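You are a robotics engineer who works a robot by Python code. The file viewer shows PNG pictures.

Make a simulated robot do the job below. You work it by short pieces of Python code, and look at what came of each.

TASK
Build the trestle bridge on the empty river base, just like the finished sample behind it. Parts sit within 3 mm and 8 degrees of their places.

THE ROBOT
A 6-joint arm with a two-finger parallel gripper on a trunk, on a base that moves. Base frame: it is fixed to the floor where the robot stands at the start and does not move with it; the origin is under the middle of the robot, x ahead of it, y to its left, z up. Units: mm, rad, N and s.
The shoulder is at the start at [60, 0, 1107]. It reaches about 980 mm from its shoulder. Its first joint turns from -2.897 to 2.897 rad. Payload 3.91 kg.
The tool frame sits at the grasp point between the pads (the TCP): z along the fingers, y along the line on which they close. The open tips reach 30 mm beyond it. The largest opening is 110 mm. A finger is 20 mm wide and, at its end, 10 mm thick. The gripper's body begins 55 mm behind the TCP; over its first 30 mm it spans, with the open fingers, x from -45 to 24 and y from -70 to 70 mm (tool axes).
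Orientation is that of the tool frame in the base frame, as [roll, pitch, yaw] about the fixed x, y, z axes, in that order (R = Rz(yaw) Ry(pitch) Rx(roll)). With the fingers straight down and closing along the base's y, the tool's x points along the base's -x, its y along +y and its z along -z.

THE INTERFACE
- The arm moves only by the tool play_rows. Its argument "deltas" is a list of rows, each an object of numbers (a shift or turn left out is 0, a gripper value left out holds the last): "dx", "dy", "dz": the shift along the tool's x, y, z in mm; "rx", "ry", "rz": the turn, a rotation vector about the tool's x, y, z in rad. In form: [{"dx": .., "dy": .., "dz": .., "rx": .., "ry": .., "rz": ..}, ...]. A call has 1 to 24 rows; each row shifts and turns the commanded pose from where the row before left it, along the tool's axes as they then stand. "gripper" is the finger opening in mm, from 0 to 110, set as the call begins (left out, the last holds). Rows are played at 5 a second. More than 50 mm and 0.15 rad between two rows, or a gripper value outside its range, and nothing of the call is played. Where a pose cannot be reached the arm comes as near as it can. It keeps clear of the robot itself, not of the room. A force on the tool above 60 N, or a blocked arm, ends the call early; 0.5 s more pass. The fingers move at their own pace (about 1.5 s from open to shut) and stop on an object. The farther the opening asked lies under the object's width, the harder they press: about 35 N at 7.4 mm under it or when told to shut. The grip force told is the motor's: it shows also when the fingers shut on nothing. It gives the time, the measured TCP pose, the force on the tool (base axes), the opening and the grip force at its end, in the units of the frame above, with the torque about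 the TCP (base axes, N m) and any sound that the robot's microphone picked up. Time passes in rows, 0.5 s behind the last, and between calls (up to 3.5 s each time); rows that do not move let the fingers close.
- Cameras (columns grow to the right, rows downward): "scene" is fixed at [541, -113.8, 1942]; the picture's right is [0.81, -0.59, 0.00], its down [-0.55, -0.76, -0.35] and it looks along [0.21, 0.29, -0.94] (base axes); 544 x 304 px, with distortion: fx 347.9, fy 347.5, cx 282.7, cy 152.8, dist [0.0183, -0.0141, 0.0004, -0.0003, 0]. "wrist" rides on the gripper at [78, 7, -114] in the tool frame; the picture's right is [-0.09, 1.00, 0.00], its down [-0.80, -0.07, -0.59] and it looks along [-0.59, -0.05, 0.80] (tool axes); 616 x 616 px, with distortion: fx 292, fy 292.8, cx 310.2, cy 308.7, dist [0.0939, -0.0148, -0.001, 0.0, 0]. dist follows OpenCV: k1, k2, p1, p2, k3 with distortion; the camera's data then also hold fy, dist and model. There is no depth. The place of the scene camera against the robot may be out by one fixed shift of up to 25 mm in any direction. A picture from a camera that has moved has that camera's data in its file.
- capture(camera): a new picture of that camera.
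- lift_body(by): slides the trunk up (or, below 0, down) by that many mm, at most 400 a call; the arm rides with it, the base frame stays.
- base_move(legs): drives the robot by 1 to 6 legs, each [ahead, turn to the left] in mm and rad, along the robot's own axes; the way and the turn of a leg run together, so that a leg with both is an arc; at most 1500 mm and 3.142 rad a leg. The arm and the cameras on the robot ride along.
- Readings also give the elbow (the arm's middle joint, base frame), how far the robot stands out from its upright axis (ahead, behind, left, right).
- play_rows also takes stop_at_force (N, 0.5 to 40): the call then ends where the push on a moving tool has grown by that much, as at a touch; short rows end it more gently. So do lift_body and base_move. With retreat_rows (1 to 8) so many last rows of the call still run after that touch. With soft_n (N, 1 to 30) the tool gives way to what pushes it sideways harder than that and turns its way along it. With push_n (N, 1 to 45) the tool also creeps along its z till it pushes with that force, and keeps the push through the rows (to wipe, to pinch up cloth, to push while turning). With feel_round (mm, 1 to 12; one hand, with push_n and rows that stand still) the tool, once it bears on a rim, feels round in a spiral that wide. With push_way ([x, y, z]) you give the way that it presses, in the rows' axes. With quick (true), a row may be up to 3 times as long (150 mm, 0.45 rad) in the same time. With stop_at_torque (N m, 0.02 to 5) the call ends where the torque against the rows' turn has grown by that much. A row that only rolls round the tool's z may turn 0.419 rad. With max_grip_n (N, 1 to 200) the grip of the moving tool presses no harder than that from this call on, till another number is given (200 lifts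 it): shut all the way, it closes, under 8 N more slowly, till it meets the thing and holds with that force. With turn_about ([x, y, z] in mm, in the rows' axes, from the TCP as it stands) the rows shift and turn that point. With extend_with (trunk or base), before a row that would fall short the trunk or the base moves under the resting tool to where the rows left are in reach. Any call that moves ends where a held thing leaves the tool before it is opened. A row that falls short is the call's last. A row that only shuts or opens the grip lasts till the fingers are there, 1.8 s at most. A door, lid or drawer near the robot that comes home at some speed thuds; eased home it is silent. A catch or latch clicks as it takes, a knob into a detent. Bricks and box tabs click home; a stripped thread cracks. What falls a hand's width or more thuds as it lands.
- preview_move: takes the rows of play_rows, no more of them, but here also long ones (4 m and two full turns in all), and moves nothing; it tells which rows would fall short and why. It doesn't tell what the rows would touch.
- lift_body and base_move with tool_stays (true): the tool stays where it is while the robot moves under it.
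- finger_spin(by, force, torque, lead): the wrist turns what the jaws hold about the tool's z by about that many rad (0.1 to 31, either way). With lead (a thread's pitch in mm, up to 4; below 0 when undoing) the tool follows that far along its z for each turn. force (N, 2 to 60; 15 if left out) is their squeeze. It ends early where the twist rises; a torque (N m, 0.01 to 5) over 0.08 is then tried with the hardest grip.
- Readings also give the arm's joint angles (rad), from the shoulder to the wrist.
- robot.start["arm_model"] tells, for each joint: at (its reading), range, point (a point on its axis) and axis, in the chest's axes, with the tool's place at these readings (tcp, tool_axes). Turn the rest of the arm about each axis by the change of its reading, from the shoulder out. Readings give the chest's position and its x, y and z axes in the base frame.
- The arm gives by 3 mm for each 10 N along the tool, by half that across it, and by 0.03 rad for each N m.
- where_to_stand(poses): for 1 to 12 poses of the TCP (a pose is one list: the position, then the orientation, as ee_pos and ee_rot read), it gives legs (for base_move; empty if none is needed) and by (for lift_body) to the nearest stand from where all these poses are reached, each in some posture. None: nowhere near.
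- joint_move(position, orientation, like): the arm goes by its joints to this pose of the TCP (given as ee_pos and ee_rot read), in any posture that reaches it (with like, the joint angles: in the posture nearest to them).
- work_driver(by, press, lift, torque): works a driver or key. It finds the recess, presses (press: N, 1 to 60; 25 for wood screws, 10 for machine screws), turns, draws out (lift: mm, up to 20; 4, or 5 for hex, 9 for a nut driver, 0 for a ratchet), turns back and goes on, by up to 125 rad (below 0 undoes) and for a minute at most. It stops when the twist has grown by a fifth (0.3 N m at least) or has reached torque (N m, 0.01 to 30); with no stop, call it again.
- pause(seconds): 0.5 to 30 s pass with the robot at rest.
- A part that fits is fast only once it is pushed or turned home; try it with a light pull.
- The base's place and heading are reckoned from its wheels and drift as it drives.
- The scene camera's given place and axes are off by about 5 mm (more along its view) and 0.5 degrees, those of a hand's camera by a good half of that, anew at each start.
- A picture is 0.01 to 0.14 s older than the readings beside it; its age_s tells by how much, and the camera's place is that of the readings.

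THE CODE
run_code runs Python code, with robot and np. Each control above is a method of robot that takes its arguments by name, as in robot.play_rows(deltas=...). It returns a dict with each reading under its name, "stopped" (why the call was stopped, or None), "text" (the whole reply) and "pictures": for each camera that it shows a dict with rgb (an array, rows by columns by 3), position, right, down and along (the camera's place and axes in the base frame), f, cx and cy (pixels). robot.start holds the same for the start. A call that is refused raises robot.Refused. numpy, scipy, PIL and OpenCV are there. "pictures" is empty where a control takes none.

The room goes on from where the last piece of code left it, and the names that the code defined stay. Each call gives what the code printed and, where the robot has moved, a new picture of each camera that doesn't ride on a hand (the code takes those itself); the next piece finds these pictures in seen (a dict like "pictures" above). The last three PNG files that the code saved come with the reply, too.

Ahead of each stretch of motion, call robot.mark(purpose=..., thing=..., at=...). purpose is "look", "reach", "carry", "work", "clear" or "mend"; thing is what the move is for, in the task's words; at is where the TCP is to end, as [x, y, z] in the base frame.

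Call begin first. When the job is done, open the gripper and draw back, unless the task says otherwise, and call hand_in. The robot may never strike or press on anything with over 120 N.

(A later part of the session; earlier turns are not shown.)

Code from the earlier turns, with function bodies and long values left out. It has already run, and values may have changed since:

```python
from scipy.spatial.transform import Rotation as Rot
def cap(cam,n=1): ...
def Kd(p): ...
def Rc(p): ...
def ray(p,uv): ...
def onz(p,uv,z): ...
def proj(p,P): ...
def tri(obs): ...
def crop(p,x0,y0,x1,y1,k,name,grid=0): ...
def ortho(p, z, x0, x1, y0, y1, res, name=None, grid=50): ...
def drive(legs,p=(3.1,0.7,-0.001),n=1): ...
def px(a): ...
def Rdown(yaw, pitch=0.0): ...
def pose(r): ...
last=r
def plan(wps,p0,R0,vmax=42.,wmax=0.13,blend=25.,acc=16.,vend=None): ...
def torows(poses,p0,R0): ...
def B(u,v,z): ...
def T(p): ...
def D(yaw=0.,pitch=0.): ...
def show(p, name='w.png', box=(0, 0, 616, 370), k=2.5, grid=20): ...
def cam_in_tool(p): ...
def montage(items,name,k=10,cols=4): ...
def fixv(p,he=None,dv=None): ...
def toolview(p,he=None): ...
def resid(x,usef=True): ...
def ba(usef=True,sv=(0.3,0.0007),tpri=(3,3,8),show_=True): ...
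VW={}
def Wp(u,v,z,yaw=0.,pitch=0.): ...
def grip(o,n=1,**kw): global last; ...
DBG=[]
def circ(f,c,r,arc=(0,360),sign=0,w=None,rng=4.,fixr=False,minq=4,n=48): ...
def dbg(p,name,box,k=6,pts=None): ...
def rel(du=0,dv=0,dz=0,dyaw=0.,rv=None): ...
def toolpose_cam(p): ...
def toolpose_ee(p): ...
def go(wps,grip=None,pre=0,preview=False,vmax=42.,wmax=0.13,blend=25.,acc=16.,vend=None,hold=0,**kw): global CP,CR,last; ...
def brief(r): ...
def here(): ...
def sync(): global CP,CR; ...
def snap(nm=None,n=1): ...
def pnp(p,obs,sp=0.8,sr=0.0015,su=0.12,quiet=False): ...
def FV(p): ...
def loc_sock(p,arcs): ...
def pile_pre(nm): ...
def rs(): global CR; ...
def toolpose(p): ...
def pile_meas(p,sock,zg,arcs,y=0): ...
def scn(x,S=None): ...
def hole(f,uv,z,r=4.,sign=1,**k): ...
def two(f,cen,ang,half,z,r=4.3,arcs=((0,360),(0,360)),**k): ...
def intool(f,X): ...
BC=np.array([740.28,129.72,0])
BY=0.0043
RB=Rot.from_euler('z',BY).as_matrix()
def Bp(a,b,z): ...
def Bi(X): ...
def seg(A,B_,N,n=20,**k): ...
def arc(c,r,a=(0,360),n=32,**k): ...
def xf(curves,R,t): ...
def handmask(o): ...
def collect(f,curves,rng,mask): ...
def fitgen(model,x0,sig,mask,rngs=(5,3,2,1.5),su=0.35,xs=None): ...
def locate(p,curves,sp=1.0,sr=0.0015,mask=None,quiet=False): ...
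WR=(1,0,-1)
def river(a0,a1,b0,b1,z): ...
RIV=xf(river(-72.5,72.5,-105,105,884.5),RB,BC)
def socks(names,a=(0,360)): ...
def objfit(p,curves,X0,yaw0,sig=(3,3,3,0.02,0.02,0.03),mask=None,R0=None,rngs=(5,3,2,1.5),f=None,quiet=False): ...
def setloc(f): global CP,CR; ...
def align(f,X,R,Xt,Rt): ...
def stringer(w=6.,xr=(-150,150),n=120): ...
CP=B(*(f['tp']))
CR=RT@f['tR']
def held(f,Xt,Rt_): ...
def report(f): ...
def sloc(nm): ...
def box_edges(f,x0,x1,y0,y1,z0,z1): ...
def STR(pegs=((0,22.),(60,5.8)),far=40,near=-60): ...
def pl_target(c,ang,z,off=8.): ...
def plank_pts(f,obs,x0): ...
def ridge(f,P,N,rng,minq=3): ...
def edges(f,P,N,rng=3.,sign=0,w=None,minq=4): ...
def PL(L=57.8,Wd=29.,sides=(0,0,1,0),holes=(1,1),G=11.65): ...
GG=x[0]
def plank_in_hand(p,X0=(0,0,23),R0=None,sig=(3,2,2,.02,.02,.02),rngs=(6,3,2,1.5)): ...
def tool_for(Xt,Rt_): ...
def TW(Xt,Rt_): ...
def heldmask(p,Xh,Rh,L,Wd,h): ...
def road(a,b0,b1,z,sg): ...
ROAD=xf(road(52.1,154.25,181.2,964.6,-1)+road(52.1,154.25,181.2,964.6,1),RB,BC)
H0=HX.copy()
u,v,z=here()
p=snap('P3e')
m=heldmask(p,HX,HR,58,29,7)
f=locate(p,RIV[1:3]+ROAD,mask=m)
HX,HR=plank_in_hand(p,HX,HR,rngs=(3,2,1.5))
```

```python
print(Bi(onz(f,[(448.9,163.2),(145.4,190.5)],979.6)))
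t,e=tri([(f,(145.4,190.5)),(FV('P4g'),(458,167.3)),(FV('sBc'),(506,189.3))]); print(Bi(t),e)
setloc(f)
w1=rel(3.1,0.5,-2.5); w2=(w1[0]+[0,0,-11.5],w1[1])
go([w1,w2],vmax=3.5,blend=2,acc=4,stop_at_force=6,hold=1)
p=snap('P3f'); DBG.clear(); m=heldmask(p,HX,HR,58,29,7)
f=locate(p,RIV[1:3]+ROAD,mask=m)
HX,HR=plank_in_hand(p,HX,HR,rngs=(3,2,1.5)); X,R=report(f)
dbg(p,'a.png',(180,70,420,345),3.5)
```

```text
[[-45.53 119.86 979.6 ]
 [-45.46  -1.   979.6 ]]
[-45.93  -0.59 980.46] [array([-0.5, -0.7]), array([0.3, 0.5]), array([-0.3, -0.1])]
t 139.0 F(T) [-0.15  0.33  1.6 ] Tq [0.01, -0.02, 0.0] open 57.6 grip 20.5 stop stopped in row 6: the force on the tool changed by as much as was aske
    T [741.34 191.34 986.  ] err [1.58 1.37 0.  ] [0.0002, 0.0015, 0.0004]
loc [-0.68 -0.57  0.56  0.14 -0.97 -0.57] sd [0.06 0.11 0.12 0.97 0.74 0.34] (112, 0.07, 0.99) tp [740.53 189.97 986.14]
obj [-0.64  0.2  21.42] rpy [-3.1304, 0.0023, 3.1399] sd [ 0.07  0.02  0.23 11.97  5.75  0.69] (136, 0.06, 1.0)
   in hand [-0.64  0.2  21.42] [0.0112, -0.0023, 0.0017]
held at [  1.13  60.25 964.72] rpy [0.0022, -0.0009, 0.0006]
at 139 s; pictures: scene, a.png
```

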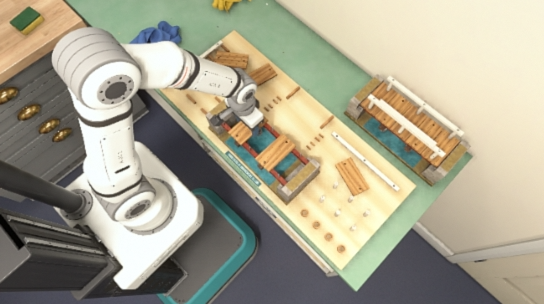

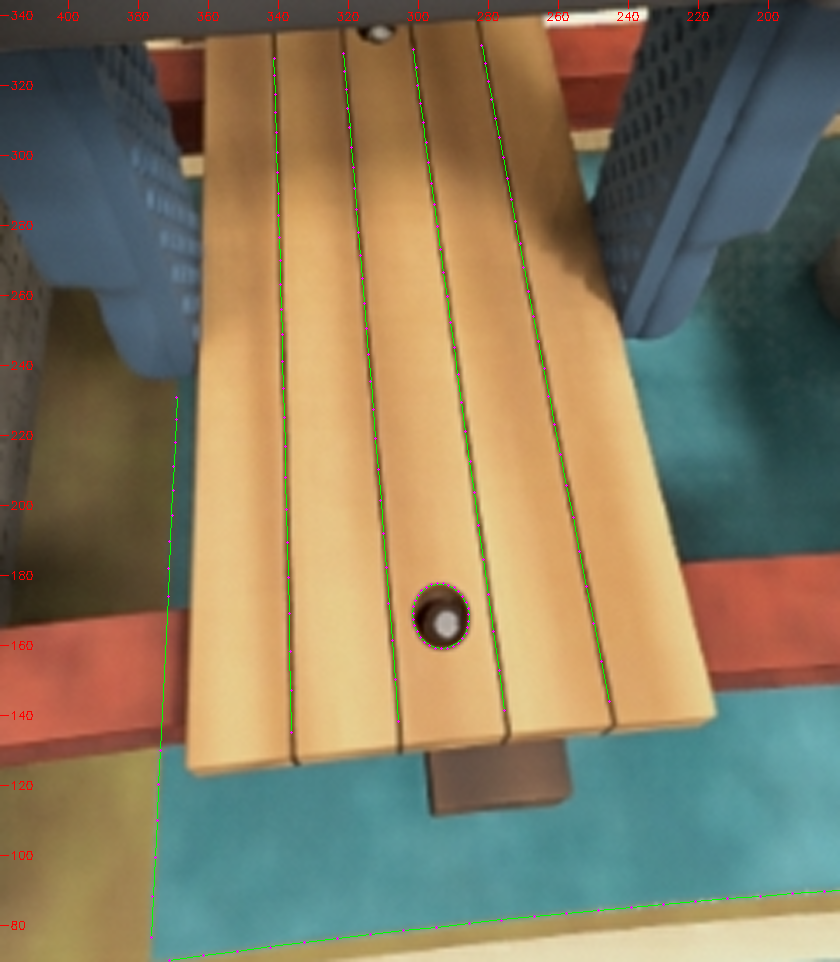

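```python
fs=f
cs=PL(G=GG,sides=(0,0,0,0))
for vn,uv in(('P3a',(513,248.7)),('cAh',(133.3,76.3)),('P4c',(586,228))): print(vn,hole(FV(vn),uv,878,3.3))
print('P4c far',hole(FV('P4c'),(522,310.5),878,3.3)); DBG.clear()
g=FV('cBa'); X1,R1=plank_pts(g,[((46,0,0),(422,112.5)),((-46,0,0),(518,280)),((57.8,29.4,0),(335.5,150)),((-57.8,29.4,0),(469.5,324.5)),((-57.8,-29.4,0),(597.5,259))],[898,460,884,0,0,-0.95])
X1,R1=objfit(VW['cBa'],cs,X1,0,R0=R1,sig=(3,3,3,.03,.03,.03),rngs=(4,3,2,1.5))
Xb,Rb=objfit(VW['cAh'],cs,X1+[0,1.2,1.5],0,R0=R1,sig=(3,3,3,.03,.03,.03),rngs=(4,3,2,1.5)); DBG.clear()
print('rests',onz(g,[(573,70),(616,70),(580,206),(416,282),(400,282)],875.5))
print(onz(FV('cAh'),[(232,209),(220.5,210.5)],877))
```

```text
P3a [878.96 352.17 878.     3.42   0.03   1.  ]
cAh [879.92 351.13 878.     3.36   0.03   1.  ]
P4c [878.61 350.52 878.     3.2    0.04   1.  ]
P4c far [968.94 333.47 878.     3.05   0.04   1.  ]
pts [898.6  458.16 883.86] [0.008, 0.01, -0.919] [-0.16 -0.05 -0.57 -0.03  0.69  0.19 -0.96  0.89  0.69 -0.85]
obj [898.8  458.16 884.97] rpy [0.0036, -0.002, -0.9158] sd [0.06 0.05 0.17 3.03 6.41 0.5 ] (184, 0.06, 0.98)
obj [898.43 459.5  886.8 ] rpy [-0.0059, -0.0073, -0.9243] sd [ 1.25  0.6   1.77 14.32 13.76 12.33] (108, 0.05, 1.0)
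rests [[875.28 416.55 875.5 ]
 [861.27 418.39 875.5 ]
 [851.16 464.48 875.5 ]
 [915.36 497.08 875.5 ]
 [923.8  496.32 875.5 ]]
[[850.33 419.33 877.  ]
 [858.16 419.52 877.  ]]
at 139 s; pictures: none, as the robot has not moved
```

```python
setloc(fs); u,v,z=here()
robot.mark(purpose='reach',thing='third deck plank',at=B(924.5,342.7,900).tolist())
go([Wp(u,v,1025),Wp(830,265,1030,-0.1),Wp(924.5,342.7,975,-0.188),Wp(924.5,342.7,911,-0.188)],grip=70,pre=1,blend=18,vend=7,hold=2)
p=snap('P2a'); DBG.clear(); HX,HR=plank_in_hand(p,(0,0,33),sig=(4,4,4,.01,.01,.03),rngs=(7,4,2,1.5)); dbg(p,'a.png',(0,0,616,370),2.5)
```

```text
t 142.8 F(T) [-0.4   0.06  1.1 ] Tq [0.0, 0.03, 0.0] open 70.3 grip 0.1 stop 
    ['mean force: [-0.22, -0.18, 0.03]']
    T [924.73 343.28 909.9 ] err [ 0.23  0.58 -1.1 ] [-0.0026, 0.0056, 0.0024]
obj [ 0.44 -0.03 31.54] rpy [-3.139, 0.0037, -3.1415] sd [0.06 0.02 0.16 8.3  2.53 0.5 ] (179, 0.07, 1.0)
   in hand [ 0.44 -0.03 31.54] [0.0026, -0.0037, -0.0001]
at 143 s; pictures: scene, a.png
```

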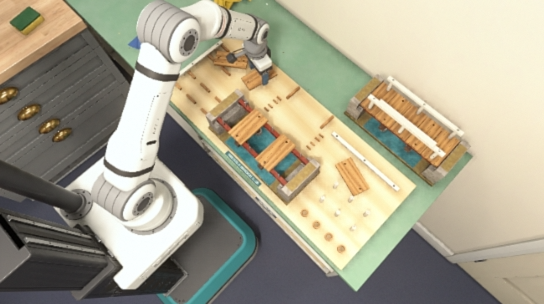

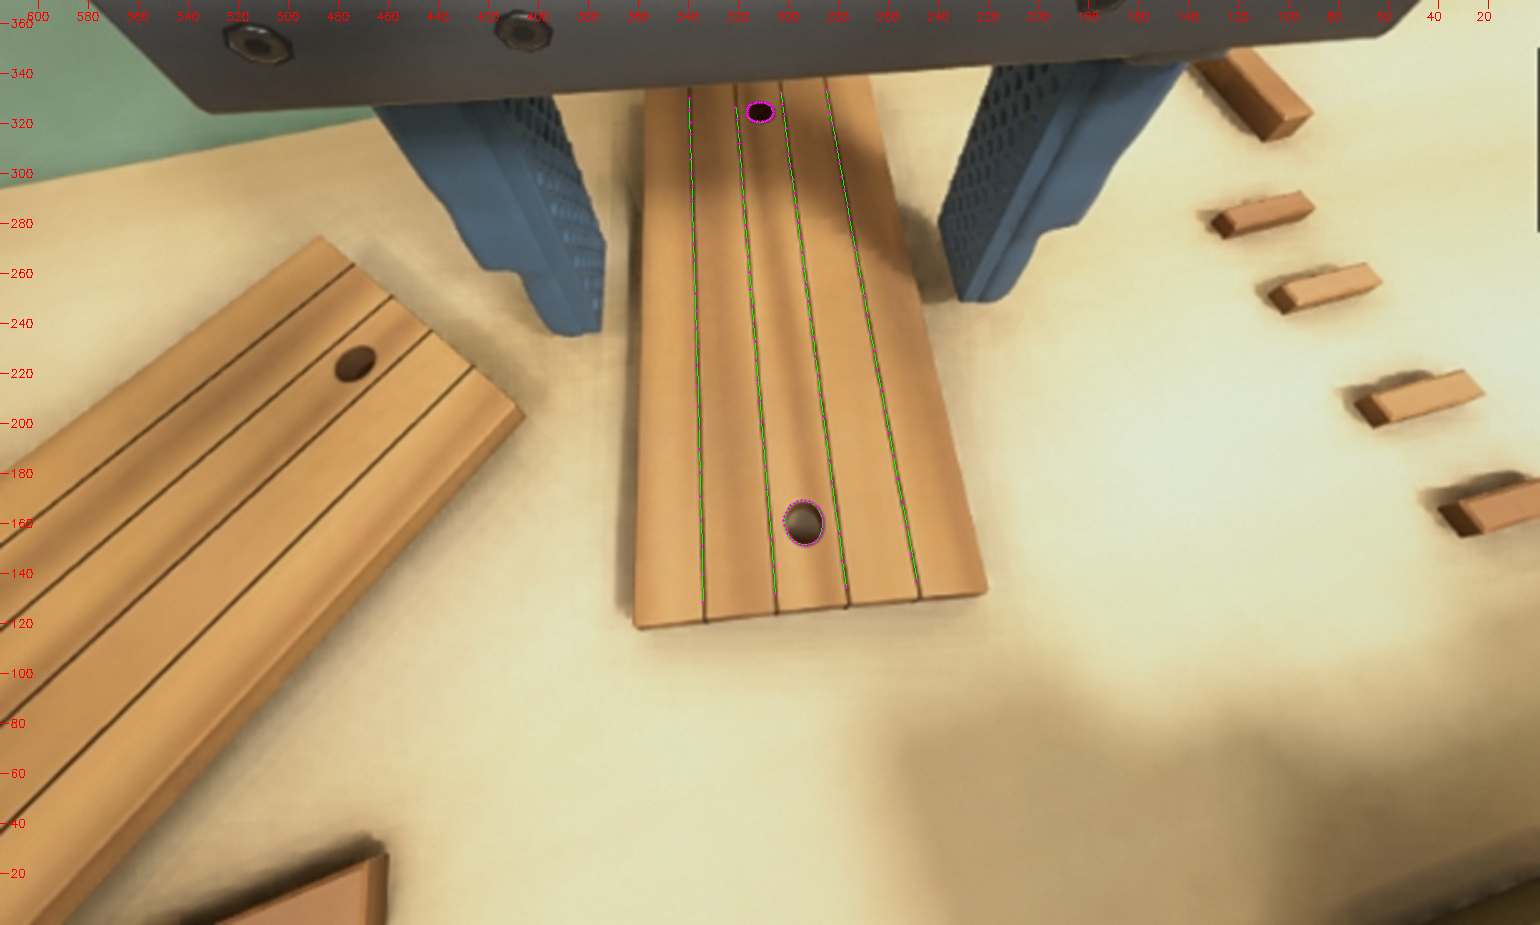

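```python
f=fixv(p); setloc(f)
go([rel(0,0,-13)],vmax=3,acc=4,blend=1,stop_at_force=2.5,hold=1)
p=snap('P2b'); DBG.clear(); HX,HR=plank_in_hand(p,(0.4,0,22),HR,rngs=(5,3,2,1.5))
grip(52,1)
p=snap('P2c'); DBG.clear(); HX,HR=plank_in_hand(p,HX,HR,rngs=(5,3,2,1.5)); dbg(p,'a.png',(180,70,420,345),3.5)
```

```text
t 144.5 F(T) [-0.27 -1.07  1.  ] Tq [0.03, -0.01, -0.01] open 70.3 grip 0.0 stop stopped in row 6: the force on the tool changed by as much as was aske
    T [924.04 343.39 898.6 ] err [-0.56  0.68  0.  ] [-0.0005, -0.0013, 0.0013]
obj [ 0.06 -0.25 20.77] rpy [-3.1388, 0.0014, -3.1411] sd [ 0.06  0.02  0.22 12.12  5.75  0.7 ] (136, 0.07, 1.0)
   in hand [ 0.06 -0.25 20.77] [0.0028, -0.0014, -0.0005]
t 145.8 F(T) [0.13 0.18 0.9 ] Tq [0.01, 0.02, 0.01] open 57.1 grip 20.8 stop 
    ['mean force: [-0.07, 0.01, 0.63]']
obj [ 0.17  0.19 20.73] rpy [-3.1389, 0.002, -3.1415] sd [ 0.06  0.02  0.22 12.12  5.72  0.69] (136, 0.08, 1.0)
   in hand [ 0.17  0.19 20.73] [0.0027, -0.002, -0.0001]
at 146 s; pictures: scene, a.png
```

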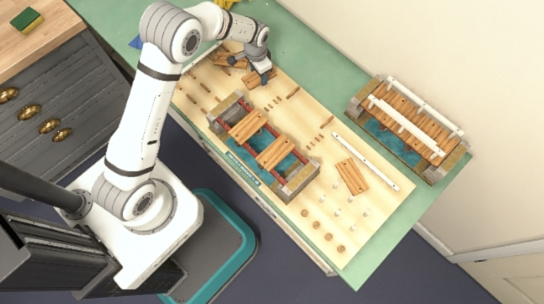

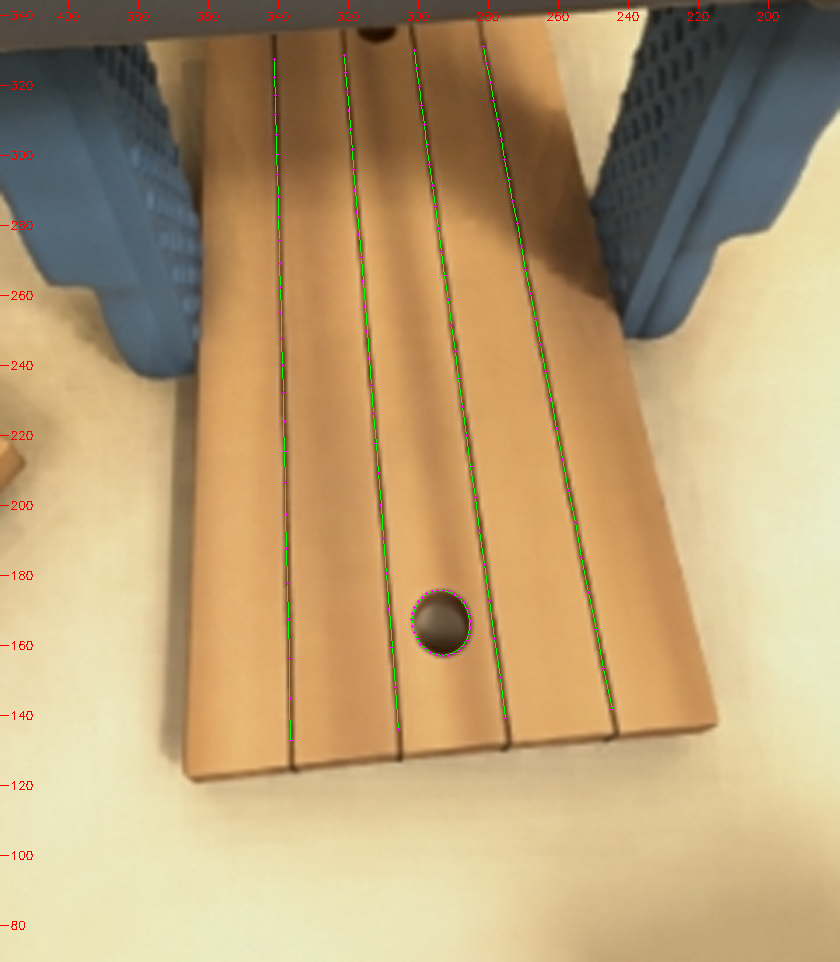

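```python
f=fixv(p); setloc(f); u,v,z=here()
robot.mark(purpose='carry',thing='third deck plank onto the middle long pegs',at=TW(Bp(0.5,-0.4,972),RB)[0].tolist())
go([Wp(u,v,960,-0.188),Wp(u-25,v-55,1022,-0.15),TW(Bp(75,75,1010),RB),TW(Bp(1.5,-0.4,1010),RB),TW(Bp(1.5,-0.4,994),RB)],vmax=34,acc=11,blend=16,vend=6,hold=2)
p=snap('P2d'); DBG.clear(); m=heldmask(p,HX,HR,58,29,7)
f=locate(p,RIV[2:3]+ROAD+xf(cs,Rot.from_euler('z',0.008).as_matrix(),Bp(1.25,-61.05,964.15)),mask=m)
HX,HR=plank_in_hand(p,HX,HR,rngs=(3,2,1.5)); X,R=report(f)
XL,RL=objfit(p,cs,Bp(1.1,60.2,964.2),BY,sig=(1,1,.3,.003,.003,.01),rngs=(3,2,1.5),mask=m); print(Bi(XL))
dbg(p,'a.png',(0,0,616,370),2.5)
```

```text
t 149.5 F(T) [ 0.56 -0.29  0.4 ] Tq [0.01, -0.02, -0.02] open 57.1 grip 20.9 stop 
    ['mean force: [0.32, 0.24, -0.5]']
    T [ 742.41  130.71 1015.8 ] err [0.42 1.52 1.07] [-0.0029, 0.003, -0.0018]
loc [-0.45 -0.95  0.01  2.82 -0.62 -0.68] sd [0.06 0.04 0.03 0.3  0.53 0.27] (217, 0.09, 0.96) tp [ 742.62  129.63 1015.6 ]
obj [ 0.18  0.19 20.7 ] rpy [-3.1382, 0.0032, 3.1415] sd [ 0.06  0.02  0.22 11.96  5.67  0.67] (136, 0.07, 1.0)
   in hand [ 0.18  0.19 20.7 ] [0.0034, -0.0032, 0.0001]
held at [  2.07   0.03 994.9 ] rpy [0.0005, 0.001, -0.0018]
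obj [741.2  189.86 964.45] rpy [0.001, 0.0006, 0.0058] sd [0.06 0.08 0.22 2.79 2.86 1.39] (103, 0.07, 0.99)
[  1.18  60.13 964.45]
at 150 s; pictures: scene, a.png
```

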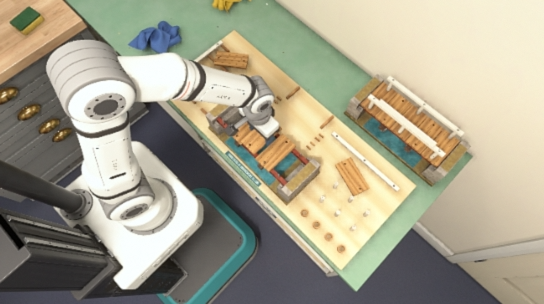

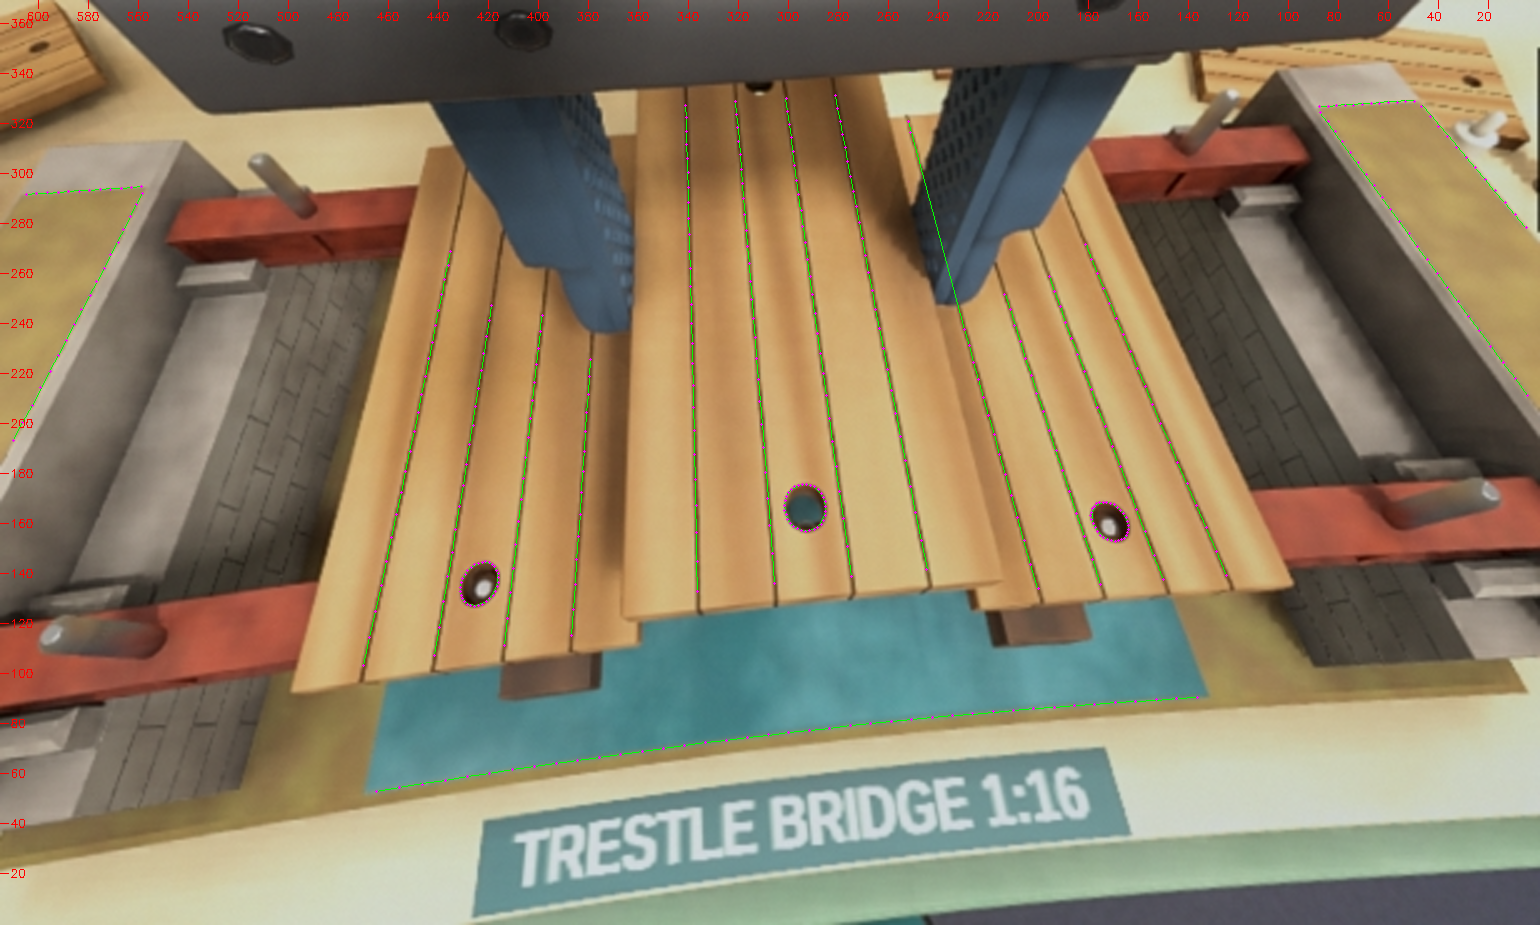

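```python
PEG={}
for a,b,uv in((-46,120,(594.5,115.7)),(-46,-120,(19.5,172.5)),(46,120,(511.7,305.7)),(46,-120,(122,331.5))):
    print(a,b,Bi(onz(f,uv,980.4)))
setloc(f)
w1=rel(-1.7,-0.5,-3,0.003); w2=(w1[0]+[0,0,-19.8],w1[1])
go([w1,w2],vmax=3.5,blend=2,acc=4,stop_at_force=4,hold=1)
p=snap('P2e'); DBG.clear(); m=heldmask(p,HX,HR,58,29,7)
DECK={-1:xf(cs,Rot.from_euler('z',0.008).as_matrix(),Bp(1.25,-61.05,964.2)),1:xf(cs,RL,XL)}
f=locate(p,RIV[2:3]+ROAD+DECK[-1]+DECK[1],mask=m)
HX,HR=plank_in_hand(p,HX,HR,rngs=(3,2,1.5)); X,R=report(f)
dbg(p,'a.png',(140,70,460,345),3.5)
```

```text
-46 120 [-45.67 119.35 980.4 ]
-46 -120 [ -45.64 -120.35  980.4 ]
46 120 [ 46.13 118.69 980.4 ]
46 -120 [  46.01 -120.86  980.4 ]
t 151.6 F(T) [-0.62 -0.1   1.6 ] Tq [0.04, 0.0, 0.03] open 57.1 grip 21.0 stop 
    T [741.28 128.67 992.1 ] err [ 0.36 -0.46 -0.7 ] [0.0003, 0.0008, -0.0009]
loc [-0.35 -0.22  0.93 -0.09 -1.14 -1.27] sd [0.03 0.03 0.03 0.33 0.39 0.25] (273, 0.07, 0.99) tp [741.11 128.29 993.22]
obj [ 0.26  0.2  20.81] rpy [3.1383, 0.0027, -3.1414] sd [ 0.06  0.02  0.18 11.87  4.06  0.63] (133, 0.07, 0.9)
   in hand [ 0.26  0.2  20.81] [-0.0033, -0.0027, -0.0002]
held at [  0.5   -1.29 972.41] rpy [-0.006, 0.0009, -0.0019]
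at 152 s; pictures: scene, a.png
```

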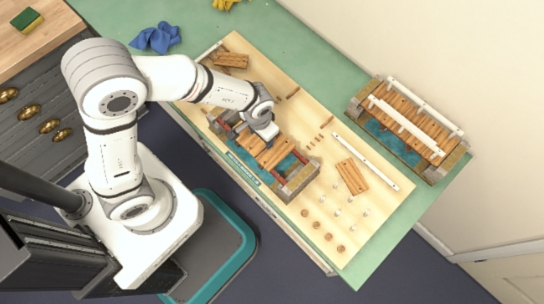

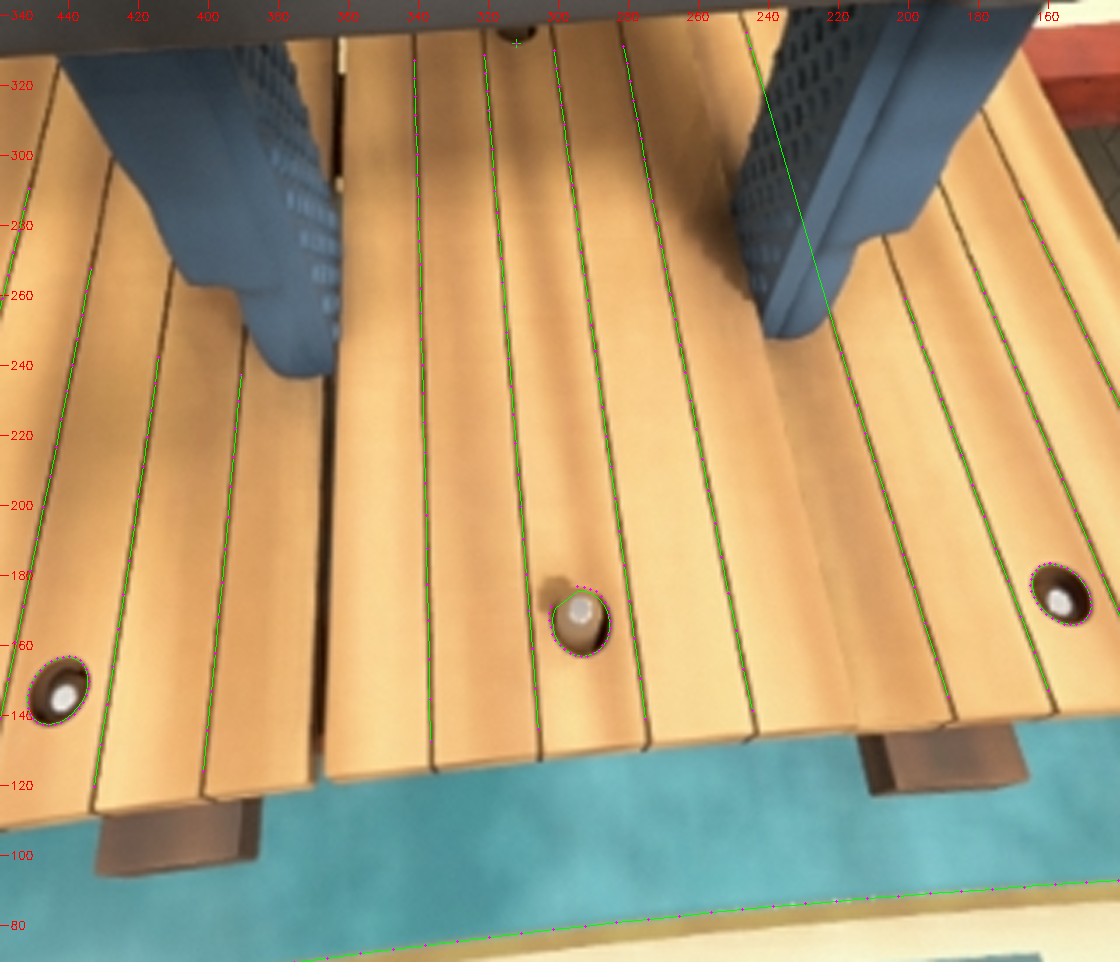

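```python
robot.mark(purpose='clear',thing='third deck plank',at=CP.tolist())
grip(68,1)
p=snap('P2f'); DBG.clear()
f=locate(p,RIV[2:3]+ROAD+DECK[-1]+DECK[1])
XC,RC=objfit(p,cs,Bp(0.5,-0.8,964.3),BY,sig=(1,1,3,.02,.02,.01),rngs=(4,3,2,1.5)); print(Bi(XC))
dbg(p,'a.png',(140,70,460,345),3.5)
```

```text
t 152.1 F(T) [0.51 0.02 1.5 ] Tq [0.0, 0.0, -0.01] open 68.6 grip 0.0 stop 
    ['mean force: [-0.27, 0.29, 0.53]']
loc [-0.39 -0.85  0.56  3.31 -0.87 -0.44] sd [0.04 0.03 0.03 0.43 0.41 0.27] (265, 0.11, 0.92) tp [741.2  127.45 992.8 ]
obj [740.86 128.38 964.06] rpy [-0.0027, -0.0034, 0.0093] sd [ 0.06  0.02  0.17 12.09  2.91  0.54] (163, 0.06, 0.93)
[  0.58  -1.34 964.06]
at 152 s; pictures: scene, a.png
```

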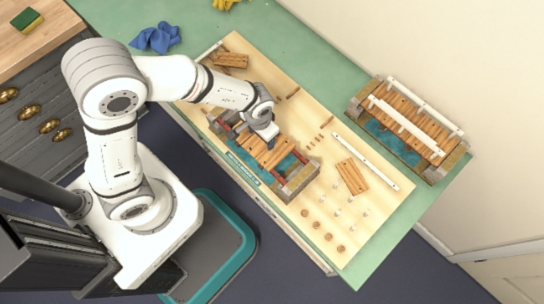

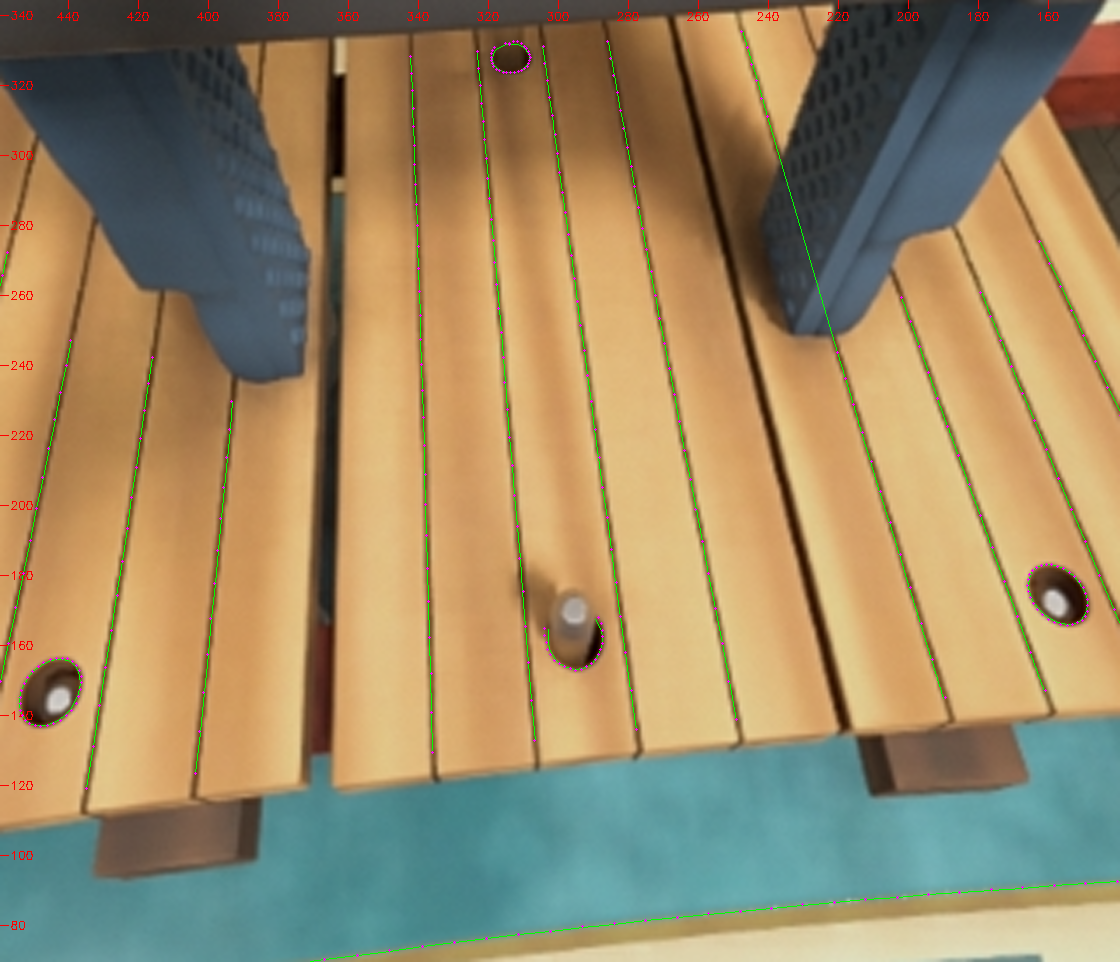

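```python
DECK[0]=xf(cs,RC,XC)
setloc(f); u,v,z=here()
robot.mark(purpose='reach',thing='fourth deck plank',at=B(898.8,459.2,907).tolist())
go([Wp(u,v,1025),Wp(810,290,1030,-0.45),Wp(898.8,459.2,985,-0.916),Wp(898.8,459.2,918,-0.916)],grip=68,blend=18,vend=7,hold=2)
p=snap('P1a'); DBG.clear(); HX,HR=plank_in_hand(p,(0,0,32),sig=(4,4,4,.01,.01,.03),rngs=(7,4,2,1.5)); dbg(p,'a.png',(0,0,616,370),2.5)
```

```text
t 155.6 F(T) [ 0.79 -0.13 -0.7 ] Tq [-0.01, -0.02, 0.0] open 68.6 grip 0.0 stop 
    ['mean force: [0.22, -0.14, -0.53]']
    T [894.85 461.45 915.3 ] err [-3.95  2.25 -2.7 ] [-0.0033, -0.0006, 0.0024]
obj [-2.62  0.97 29.04] rpy [-3.1362, -0.0023, -3.14] sd [0.06 0.02 0.16 8.27 2.63 0.53] (159, 0.07, 1.0)
   in hand [-2.62  0.97 29.04] [0.0054, 0.0023, -0.0016]
at 156 s; pictures: scene, a.png
```

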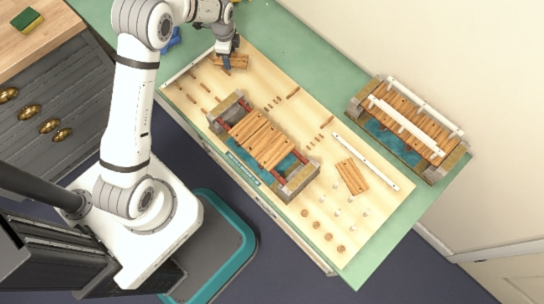

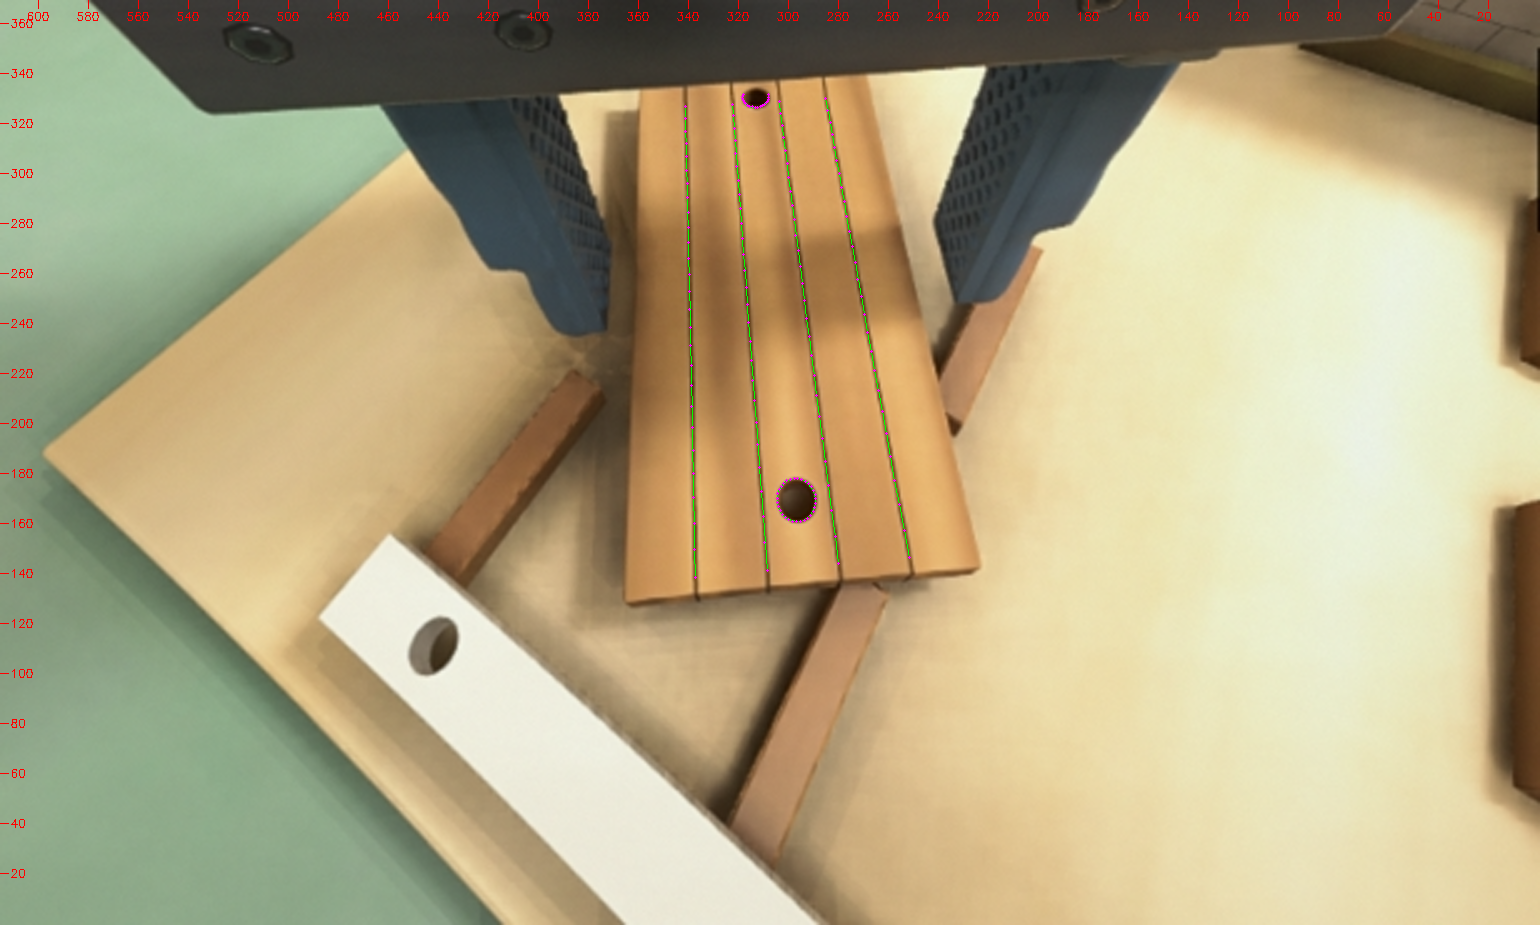

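```python
f=fixv(p); setloc(f)
go([(CP+CR@[-2.6,0.8,3],CR),(CP+CR@[-2.6,0.8,8.0],CR)],vmax=3.5,acc=4,blend=1,stop_at_force=2.5,hold=1)
grip(52,1)
p=snap('P1c'); DBG.clear(); HX,HR=plank_in_hand(p,(0,0,21),HR,rngs=(5,3,2,1.5))
assert HX[2]<22.3 and last['grasp_force']>12
f=fixv(p); setloc(f); u,v,z=here()
robot.mark(purpose='carry',thing='fourth deck plank onto the left long pegs',at=TW(Bp(0.2,119.1,972),RB)[0].tolist())
go([Wp(u,v,965,-0.916),Wp(u-25,v-45,1022,-0.7),TW(Bp(50,185,1010),Rot.from_euler('z',-0.2).as_matrix()),TW(Bp(0.2,119.1,1010),RB),TW(Bp(0.2,119.1,994),RB)],vmax=34,acc=11,wmax=0.11,blend=16,vend=6,hold=2)
p=snap('P1d'); DBG.clear(); m=heldmask(p,HX,HR,58,29,7)
f=locate(p,RIV[2:3]+ROAD+DECK[0]+DECK[1],mask=m)
HX,HR=plank_in_hand(p,HX,HR,rngs=(3,2,1.5)); X,R=report(f)
dbg(p,'a.png',(0,0,616,370),2.5)
```

```text
t 156.8 F(T) [-0.56  0.29  0.2 ] Tq [0.0, 0.01, 0.0] open 68.6 grip 0.0 stop 
    T [898.5  459.55 908.5 ] err [ 1.39 -0.57  1.47] [-0.0001, 0.0012, 0.0012]
t 158.1 F(T) [-0.1   0.02  1.6 ] Tq [-0.02, 0.01, 0.02] open 57.5 grip 21.2 stop 
    ['mean force: [-0.23, 0.34, 0.29]']
obj [ 1.54  0.18 22.87] rpy [-3.1285, -0.0051, 3.1405] sd [ 0.06  0.02  0.16 11.06  2.71  0.54] (156, 0.07, 1.0)
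   in hand [ 1.54  0.18 22.87] [0.013, 0.0051, 0.0011]
Traceback (most recent call last):
  File "code94", line 6, in <module>
    assert HX[2]<22.3 and last['grasp_force']>12
           ^^^^^^^^^^^^^^^^^^^^^^^^^^^^^^^^^^^^^
AssertionError
at 158 s; pictures: scene
```

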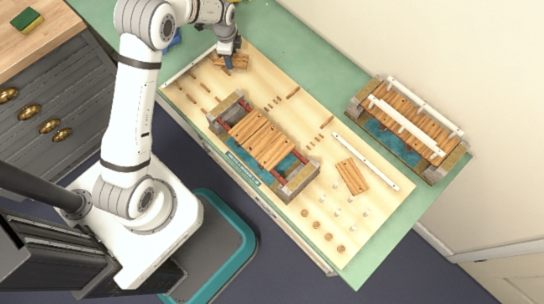

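```python
f=fixv(p); setloc(f); u,v,z=here(); H0=HX.copy(); R0_=HR.copy()
robot.mark(purpose='carry',thing='fourth deck plank onto the left long pegs',at=TW(Bp(0.2,119.1,972),RB)[0].tolist())
go([Wp(u,v,z+25,-0.916)],vmax=22,acc=10,hold=1)
p=snap('P1d'); DBG.clear(); HX,HR=plank_in_hand(p,HX,HR,rngs=(5,3,2,1.5))
assert np.abs(HX-H0).max()<0.4
go([Wp(u,v,965,-0.916),Wp(u-25,v-45,1022,-0.7),TW(Bp(50,185,1010),Rot.from_euler('z',-0.2).as_matrix()),TW(Bp(0.2,119.1,1010),RB),TW(Bp(0.2,119.1,994),RB)],vmax=34,acc=11,wmax=0.11,blend=16,vend=6,hold=2)
p=snap('P1e'); DBG.clear(); m=heldmask(p,HX,HR,58,29,7)
f=locate(p,RIV[2:3]+ROAD+DECK[0]+DECK[1],mask=m)
HX,HR=plank_in_hand(p,HX,HR,rngs=(3,2,1.5)); X,R=report(f)
dbg(p,'a.png',(0,0,616,370),2.5)
```

```text
t 159.1 F(T) [-0.61  0.6  -0.1 ] Tq [-0.01, -0.02, 0.0] open 57.5 grip 20.7 stop 
    T [899.03 459.06 934.1 ] err [ 1.06  1.03 -0.28] [-0.0021, -0.0022, 0.0024]
obj [ 1.56  0.19 22.8 ] rpy [-3.1251, -0.0041, 3.1404] sd [ 0.06  0.02  0.17 11.25  2.83  0.55] (156, 0.08, 0.98)
   in hand [ 1.56  0.19 22.8 ] [0.0165, 0.0041, 0.0012]
t 162.6 F(T) [-0.07  0.21 -0.5 ] Tq [-0.02, 0.0, 0.01] open 57.5 grip 21.1 stop 
    ['mean force: [0.03, -0.36, -0.46]']
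    T [ 745.36  250.24 1016.1 ] err [ 3.92  1.23 -0.7 ] [0.0009, 0.0011, 0.0074]
loc [-1.15 -1.22  1.54 10.95 -2.79 -0.79] sd [0.04 0.06 0.08 0.7  0.42 0.25] (329, 0.2, 0.92) tp [ 743.93  247.3  1017.6 ]
obj [ 1.56  0.19 22.82] rpy [-3.1278, -0.0043, 3.1403] sd [ 0.06  0.02  0.16 10.98  2.83  0.54] (156, 0.07, 1.0)
   in hand [ 1.56  0.19 22.82] [0.0138, 0.0043, 0.0012]
held at [  2.72 117.64 994.76] rpy [0.0093, -0.0014, 0.0064]
at 163 s; pictures: scene, a.png
```

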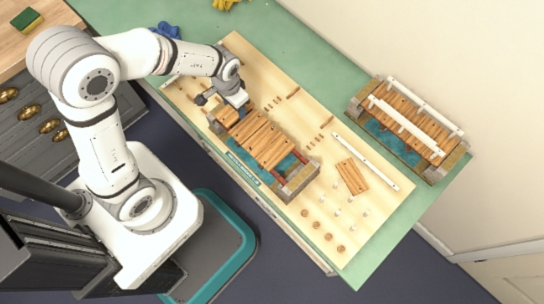

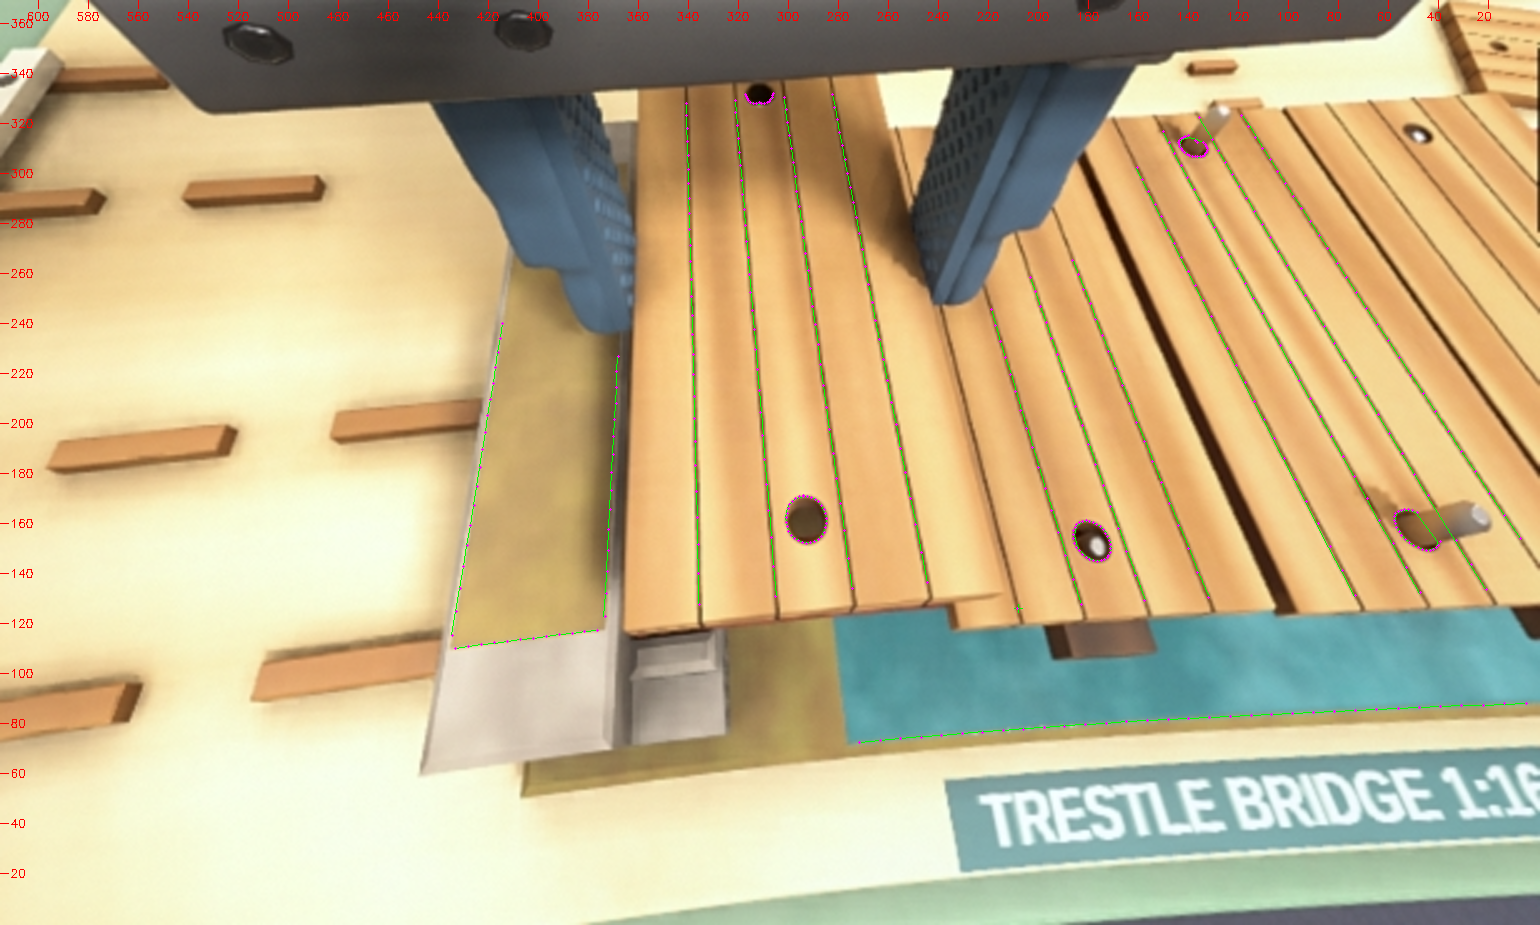

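```python
def label(a0,a1,b0,b1,z=871.):
    w=(1,0,0)
    return [seg((a0,b0+2,z),(a0,b1-2,z),(-1,0,0),30,w=w),seg((a1,b0+2,z),(a1,b1-2,z),(1,0,0),30,w=w),seg((a0+1.5,b0,z),(a1-1.5,b0,z),(0,-1,0),8,w=w),seg((a0+1.5,b1,z),(a1-1.5,b1,z),(0,1,0),8,w=w)]
keep=list(DBG)
for vn in('p3c','cAc','cBc','P4g','P3e','P2d'):
    g=FV(vn); x,sd,q=fitgen(lambda x:(g,xf(label(*x),RB,BC)),[-98,-80.5,-80,80],[3]*4,handmask(VW[vn]['r']['opening']),rngs=(5,3,2,1.5)); print(vn,x,q)
DBG.clear()
LAB=xf(label(*x),RB,BC)
RIVL=xf([seg((-70,105,884.5),(-50,105,884.5),(0,1,0),8,w=WR),seg((-70,-105,884.5),(-50,-105,884.5),(0,-1,0),8,w=WR)],RB,BC)
f=locate(p,RIV[2:3]+RIVL+ROAD+LAB,mask=m,sr=0.001); X,R=report(f)
for k_,c in((0,Bp(0.6,-1.3,964.2)),(1,Bp(1.2,60.1,964.2))):
    print(k_,Bi(objfit(p,cs,c,BY,sig=(1,1,.2,.002,.002,.01),rngs=(3,2,1.5),mask=m)[0]))
print(Bi(onz(f,[(23.3,163.2),(126,325)],980.4)))
DBG.clear()
```

```text
p3c [-97.1  -81.29 -80.1   79.65] (76, 0.06, 1.0)
cAc [-96.86 -81.06 -79.87  79.76] (61, 0.06, 1.0)
cBc [-96.91 -81.07 -79.97  79.78] (76, 0.1, 1.0)
P4g [-96.85 -81.05 -80.    79.7 ] (64, 0.08, 1.0)
P3e [-96.85 -81.05 -79.66  79.85] (76, 0.06, 1.0)
P2d [-96.84 -81.05 -79.9   79.73] (75, 0.08, 1.0)
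loc [-0.94 -0.12  0.58  0.43 -1.46 -0.73] sd [0.07 0.11 0.22 0.87 0.67 0.31] (148, 0.1, 0.96) tp [ 744.14  248.4  1016.63]
held at [  2.9 118.5 993.8] rpy [-0.0012, 0.0001, 0.0065]
obj [741.06 128.9  964.44] rpy [-0.0014, -0.0005, 0.0096] sd [0.06 0.11 0.14 1.53 1.74 1.49] (165, 0.07, 0.91)
0 [  0.78  -0.82 964.44]
obj [741.32 190.58 964.3 ] rpy [-0.0005, 0.0004, 0.0053] sd [0.05 0.1  0.18 1.9  1.97 1.52] (86, 0.07, 1.0)
1 [  1.31  60.85 964.3 ]
[[-45.59  -0.14 980.4 ]
 [ 46.39   0.07 980.4 ]]
at 163 s; pictures: none, as the robot has not moved
```

```python
FIX=RIV[2:3]+RIVL+ROAD+LAB
setloc(f)
w1=rel(-2.6,1.15,-3,-0.005); w2=(w1[0]+[0,0,-19.7],w1[1])
go([w1,w2],vmax=3.5,blend=2,acc=4,stop_at_force=4,hold=1)
p=snap('P1f'); DBG.clear(); m=heldmask(p,HX,HR,58,29,7)
f=locate(p,FIX,mask=m,sr=0.001)
HX,HR=plank_in_hand(p,HX,HR,rngs=(3,2,1.5)); X,R=report(f)
dbg(p,'a.png',(140,70,460,345),3.5)
```

```text
t 164.6 F(T) [0.04 0.9  0.2 ] Tq [0.01, 0.02, -0.03] open 57.5 grip 20.7 stop 
    T [740.33 251.75 994.6 ] err [-1.21  2.2   0.67] [-0.0006, 0.0012, -0.004]
loc [-0.21 -0.03  0.12  0.95 -1.4  -0.25] sd [0.06 0.09 0.19 0.85 0.67 0.33] (135, 0.1, 0.96) tp [740.79 250.98 995.05]
obj [ 1.69  0.19 22.92] rpy [-3.1333, -0.0051, 3.1405] sd [ 0.06  0.02  0.16 11.16  2.86  0.55] (148, 0.06, 0.97)
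   in hand [ 1.69  0.19 22.92] [0.0083, 0.0051, 0.0011]
held at [ -0.56 121.12 972.11] rpy [-0.0063, 0.0008, -0.003]
at 165 s; pictures: scene, a.png
```

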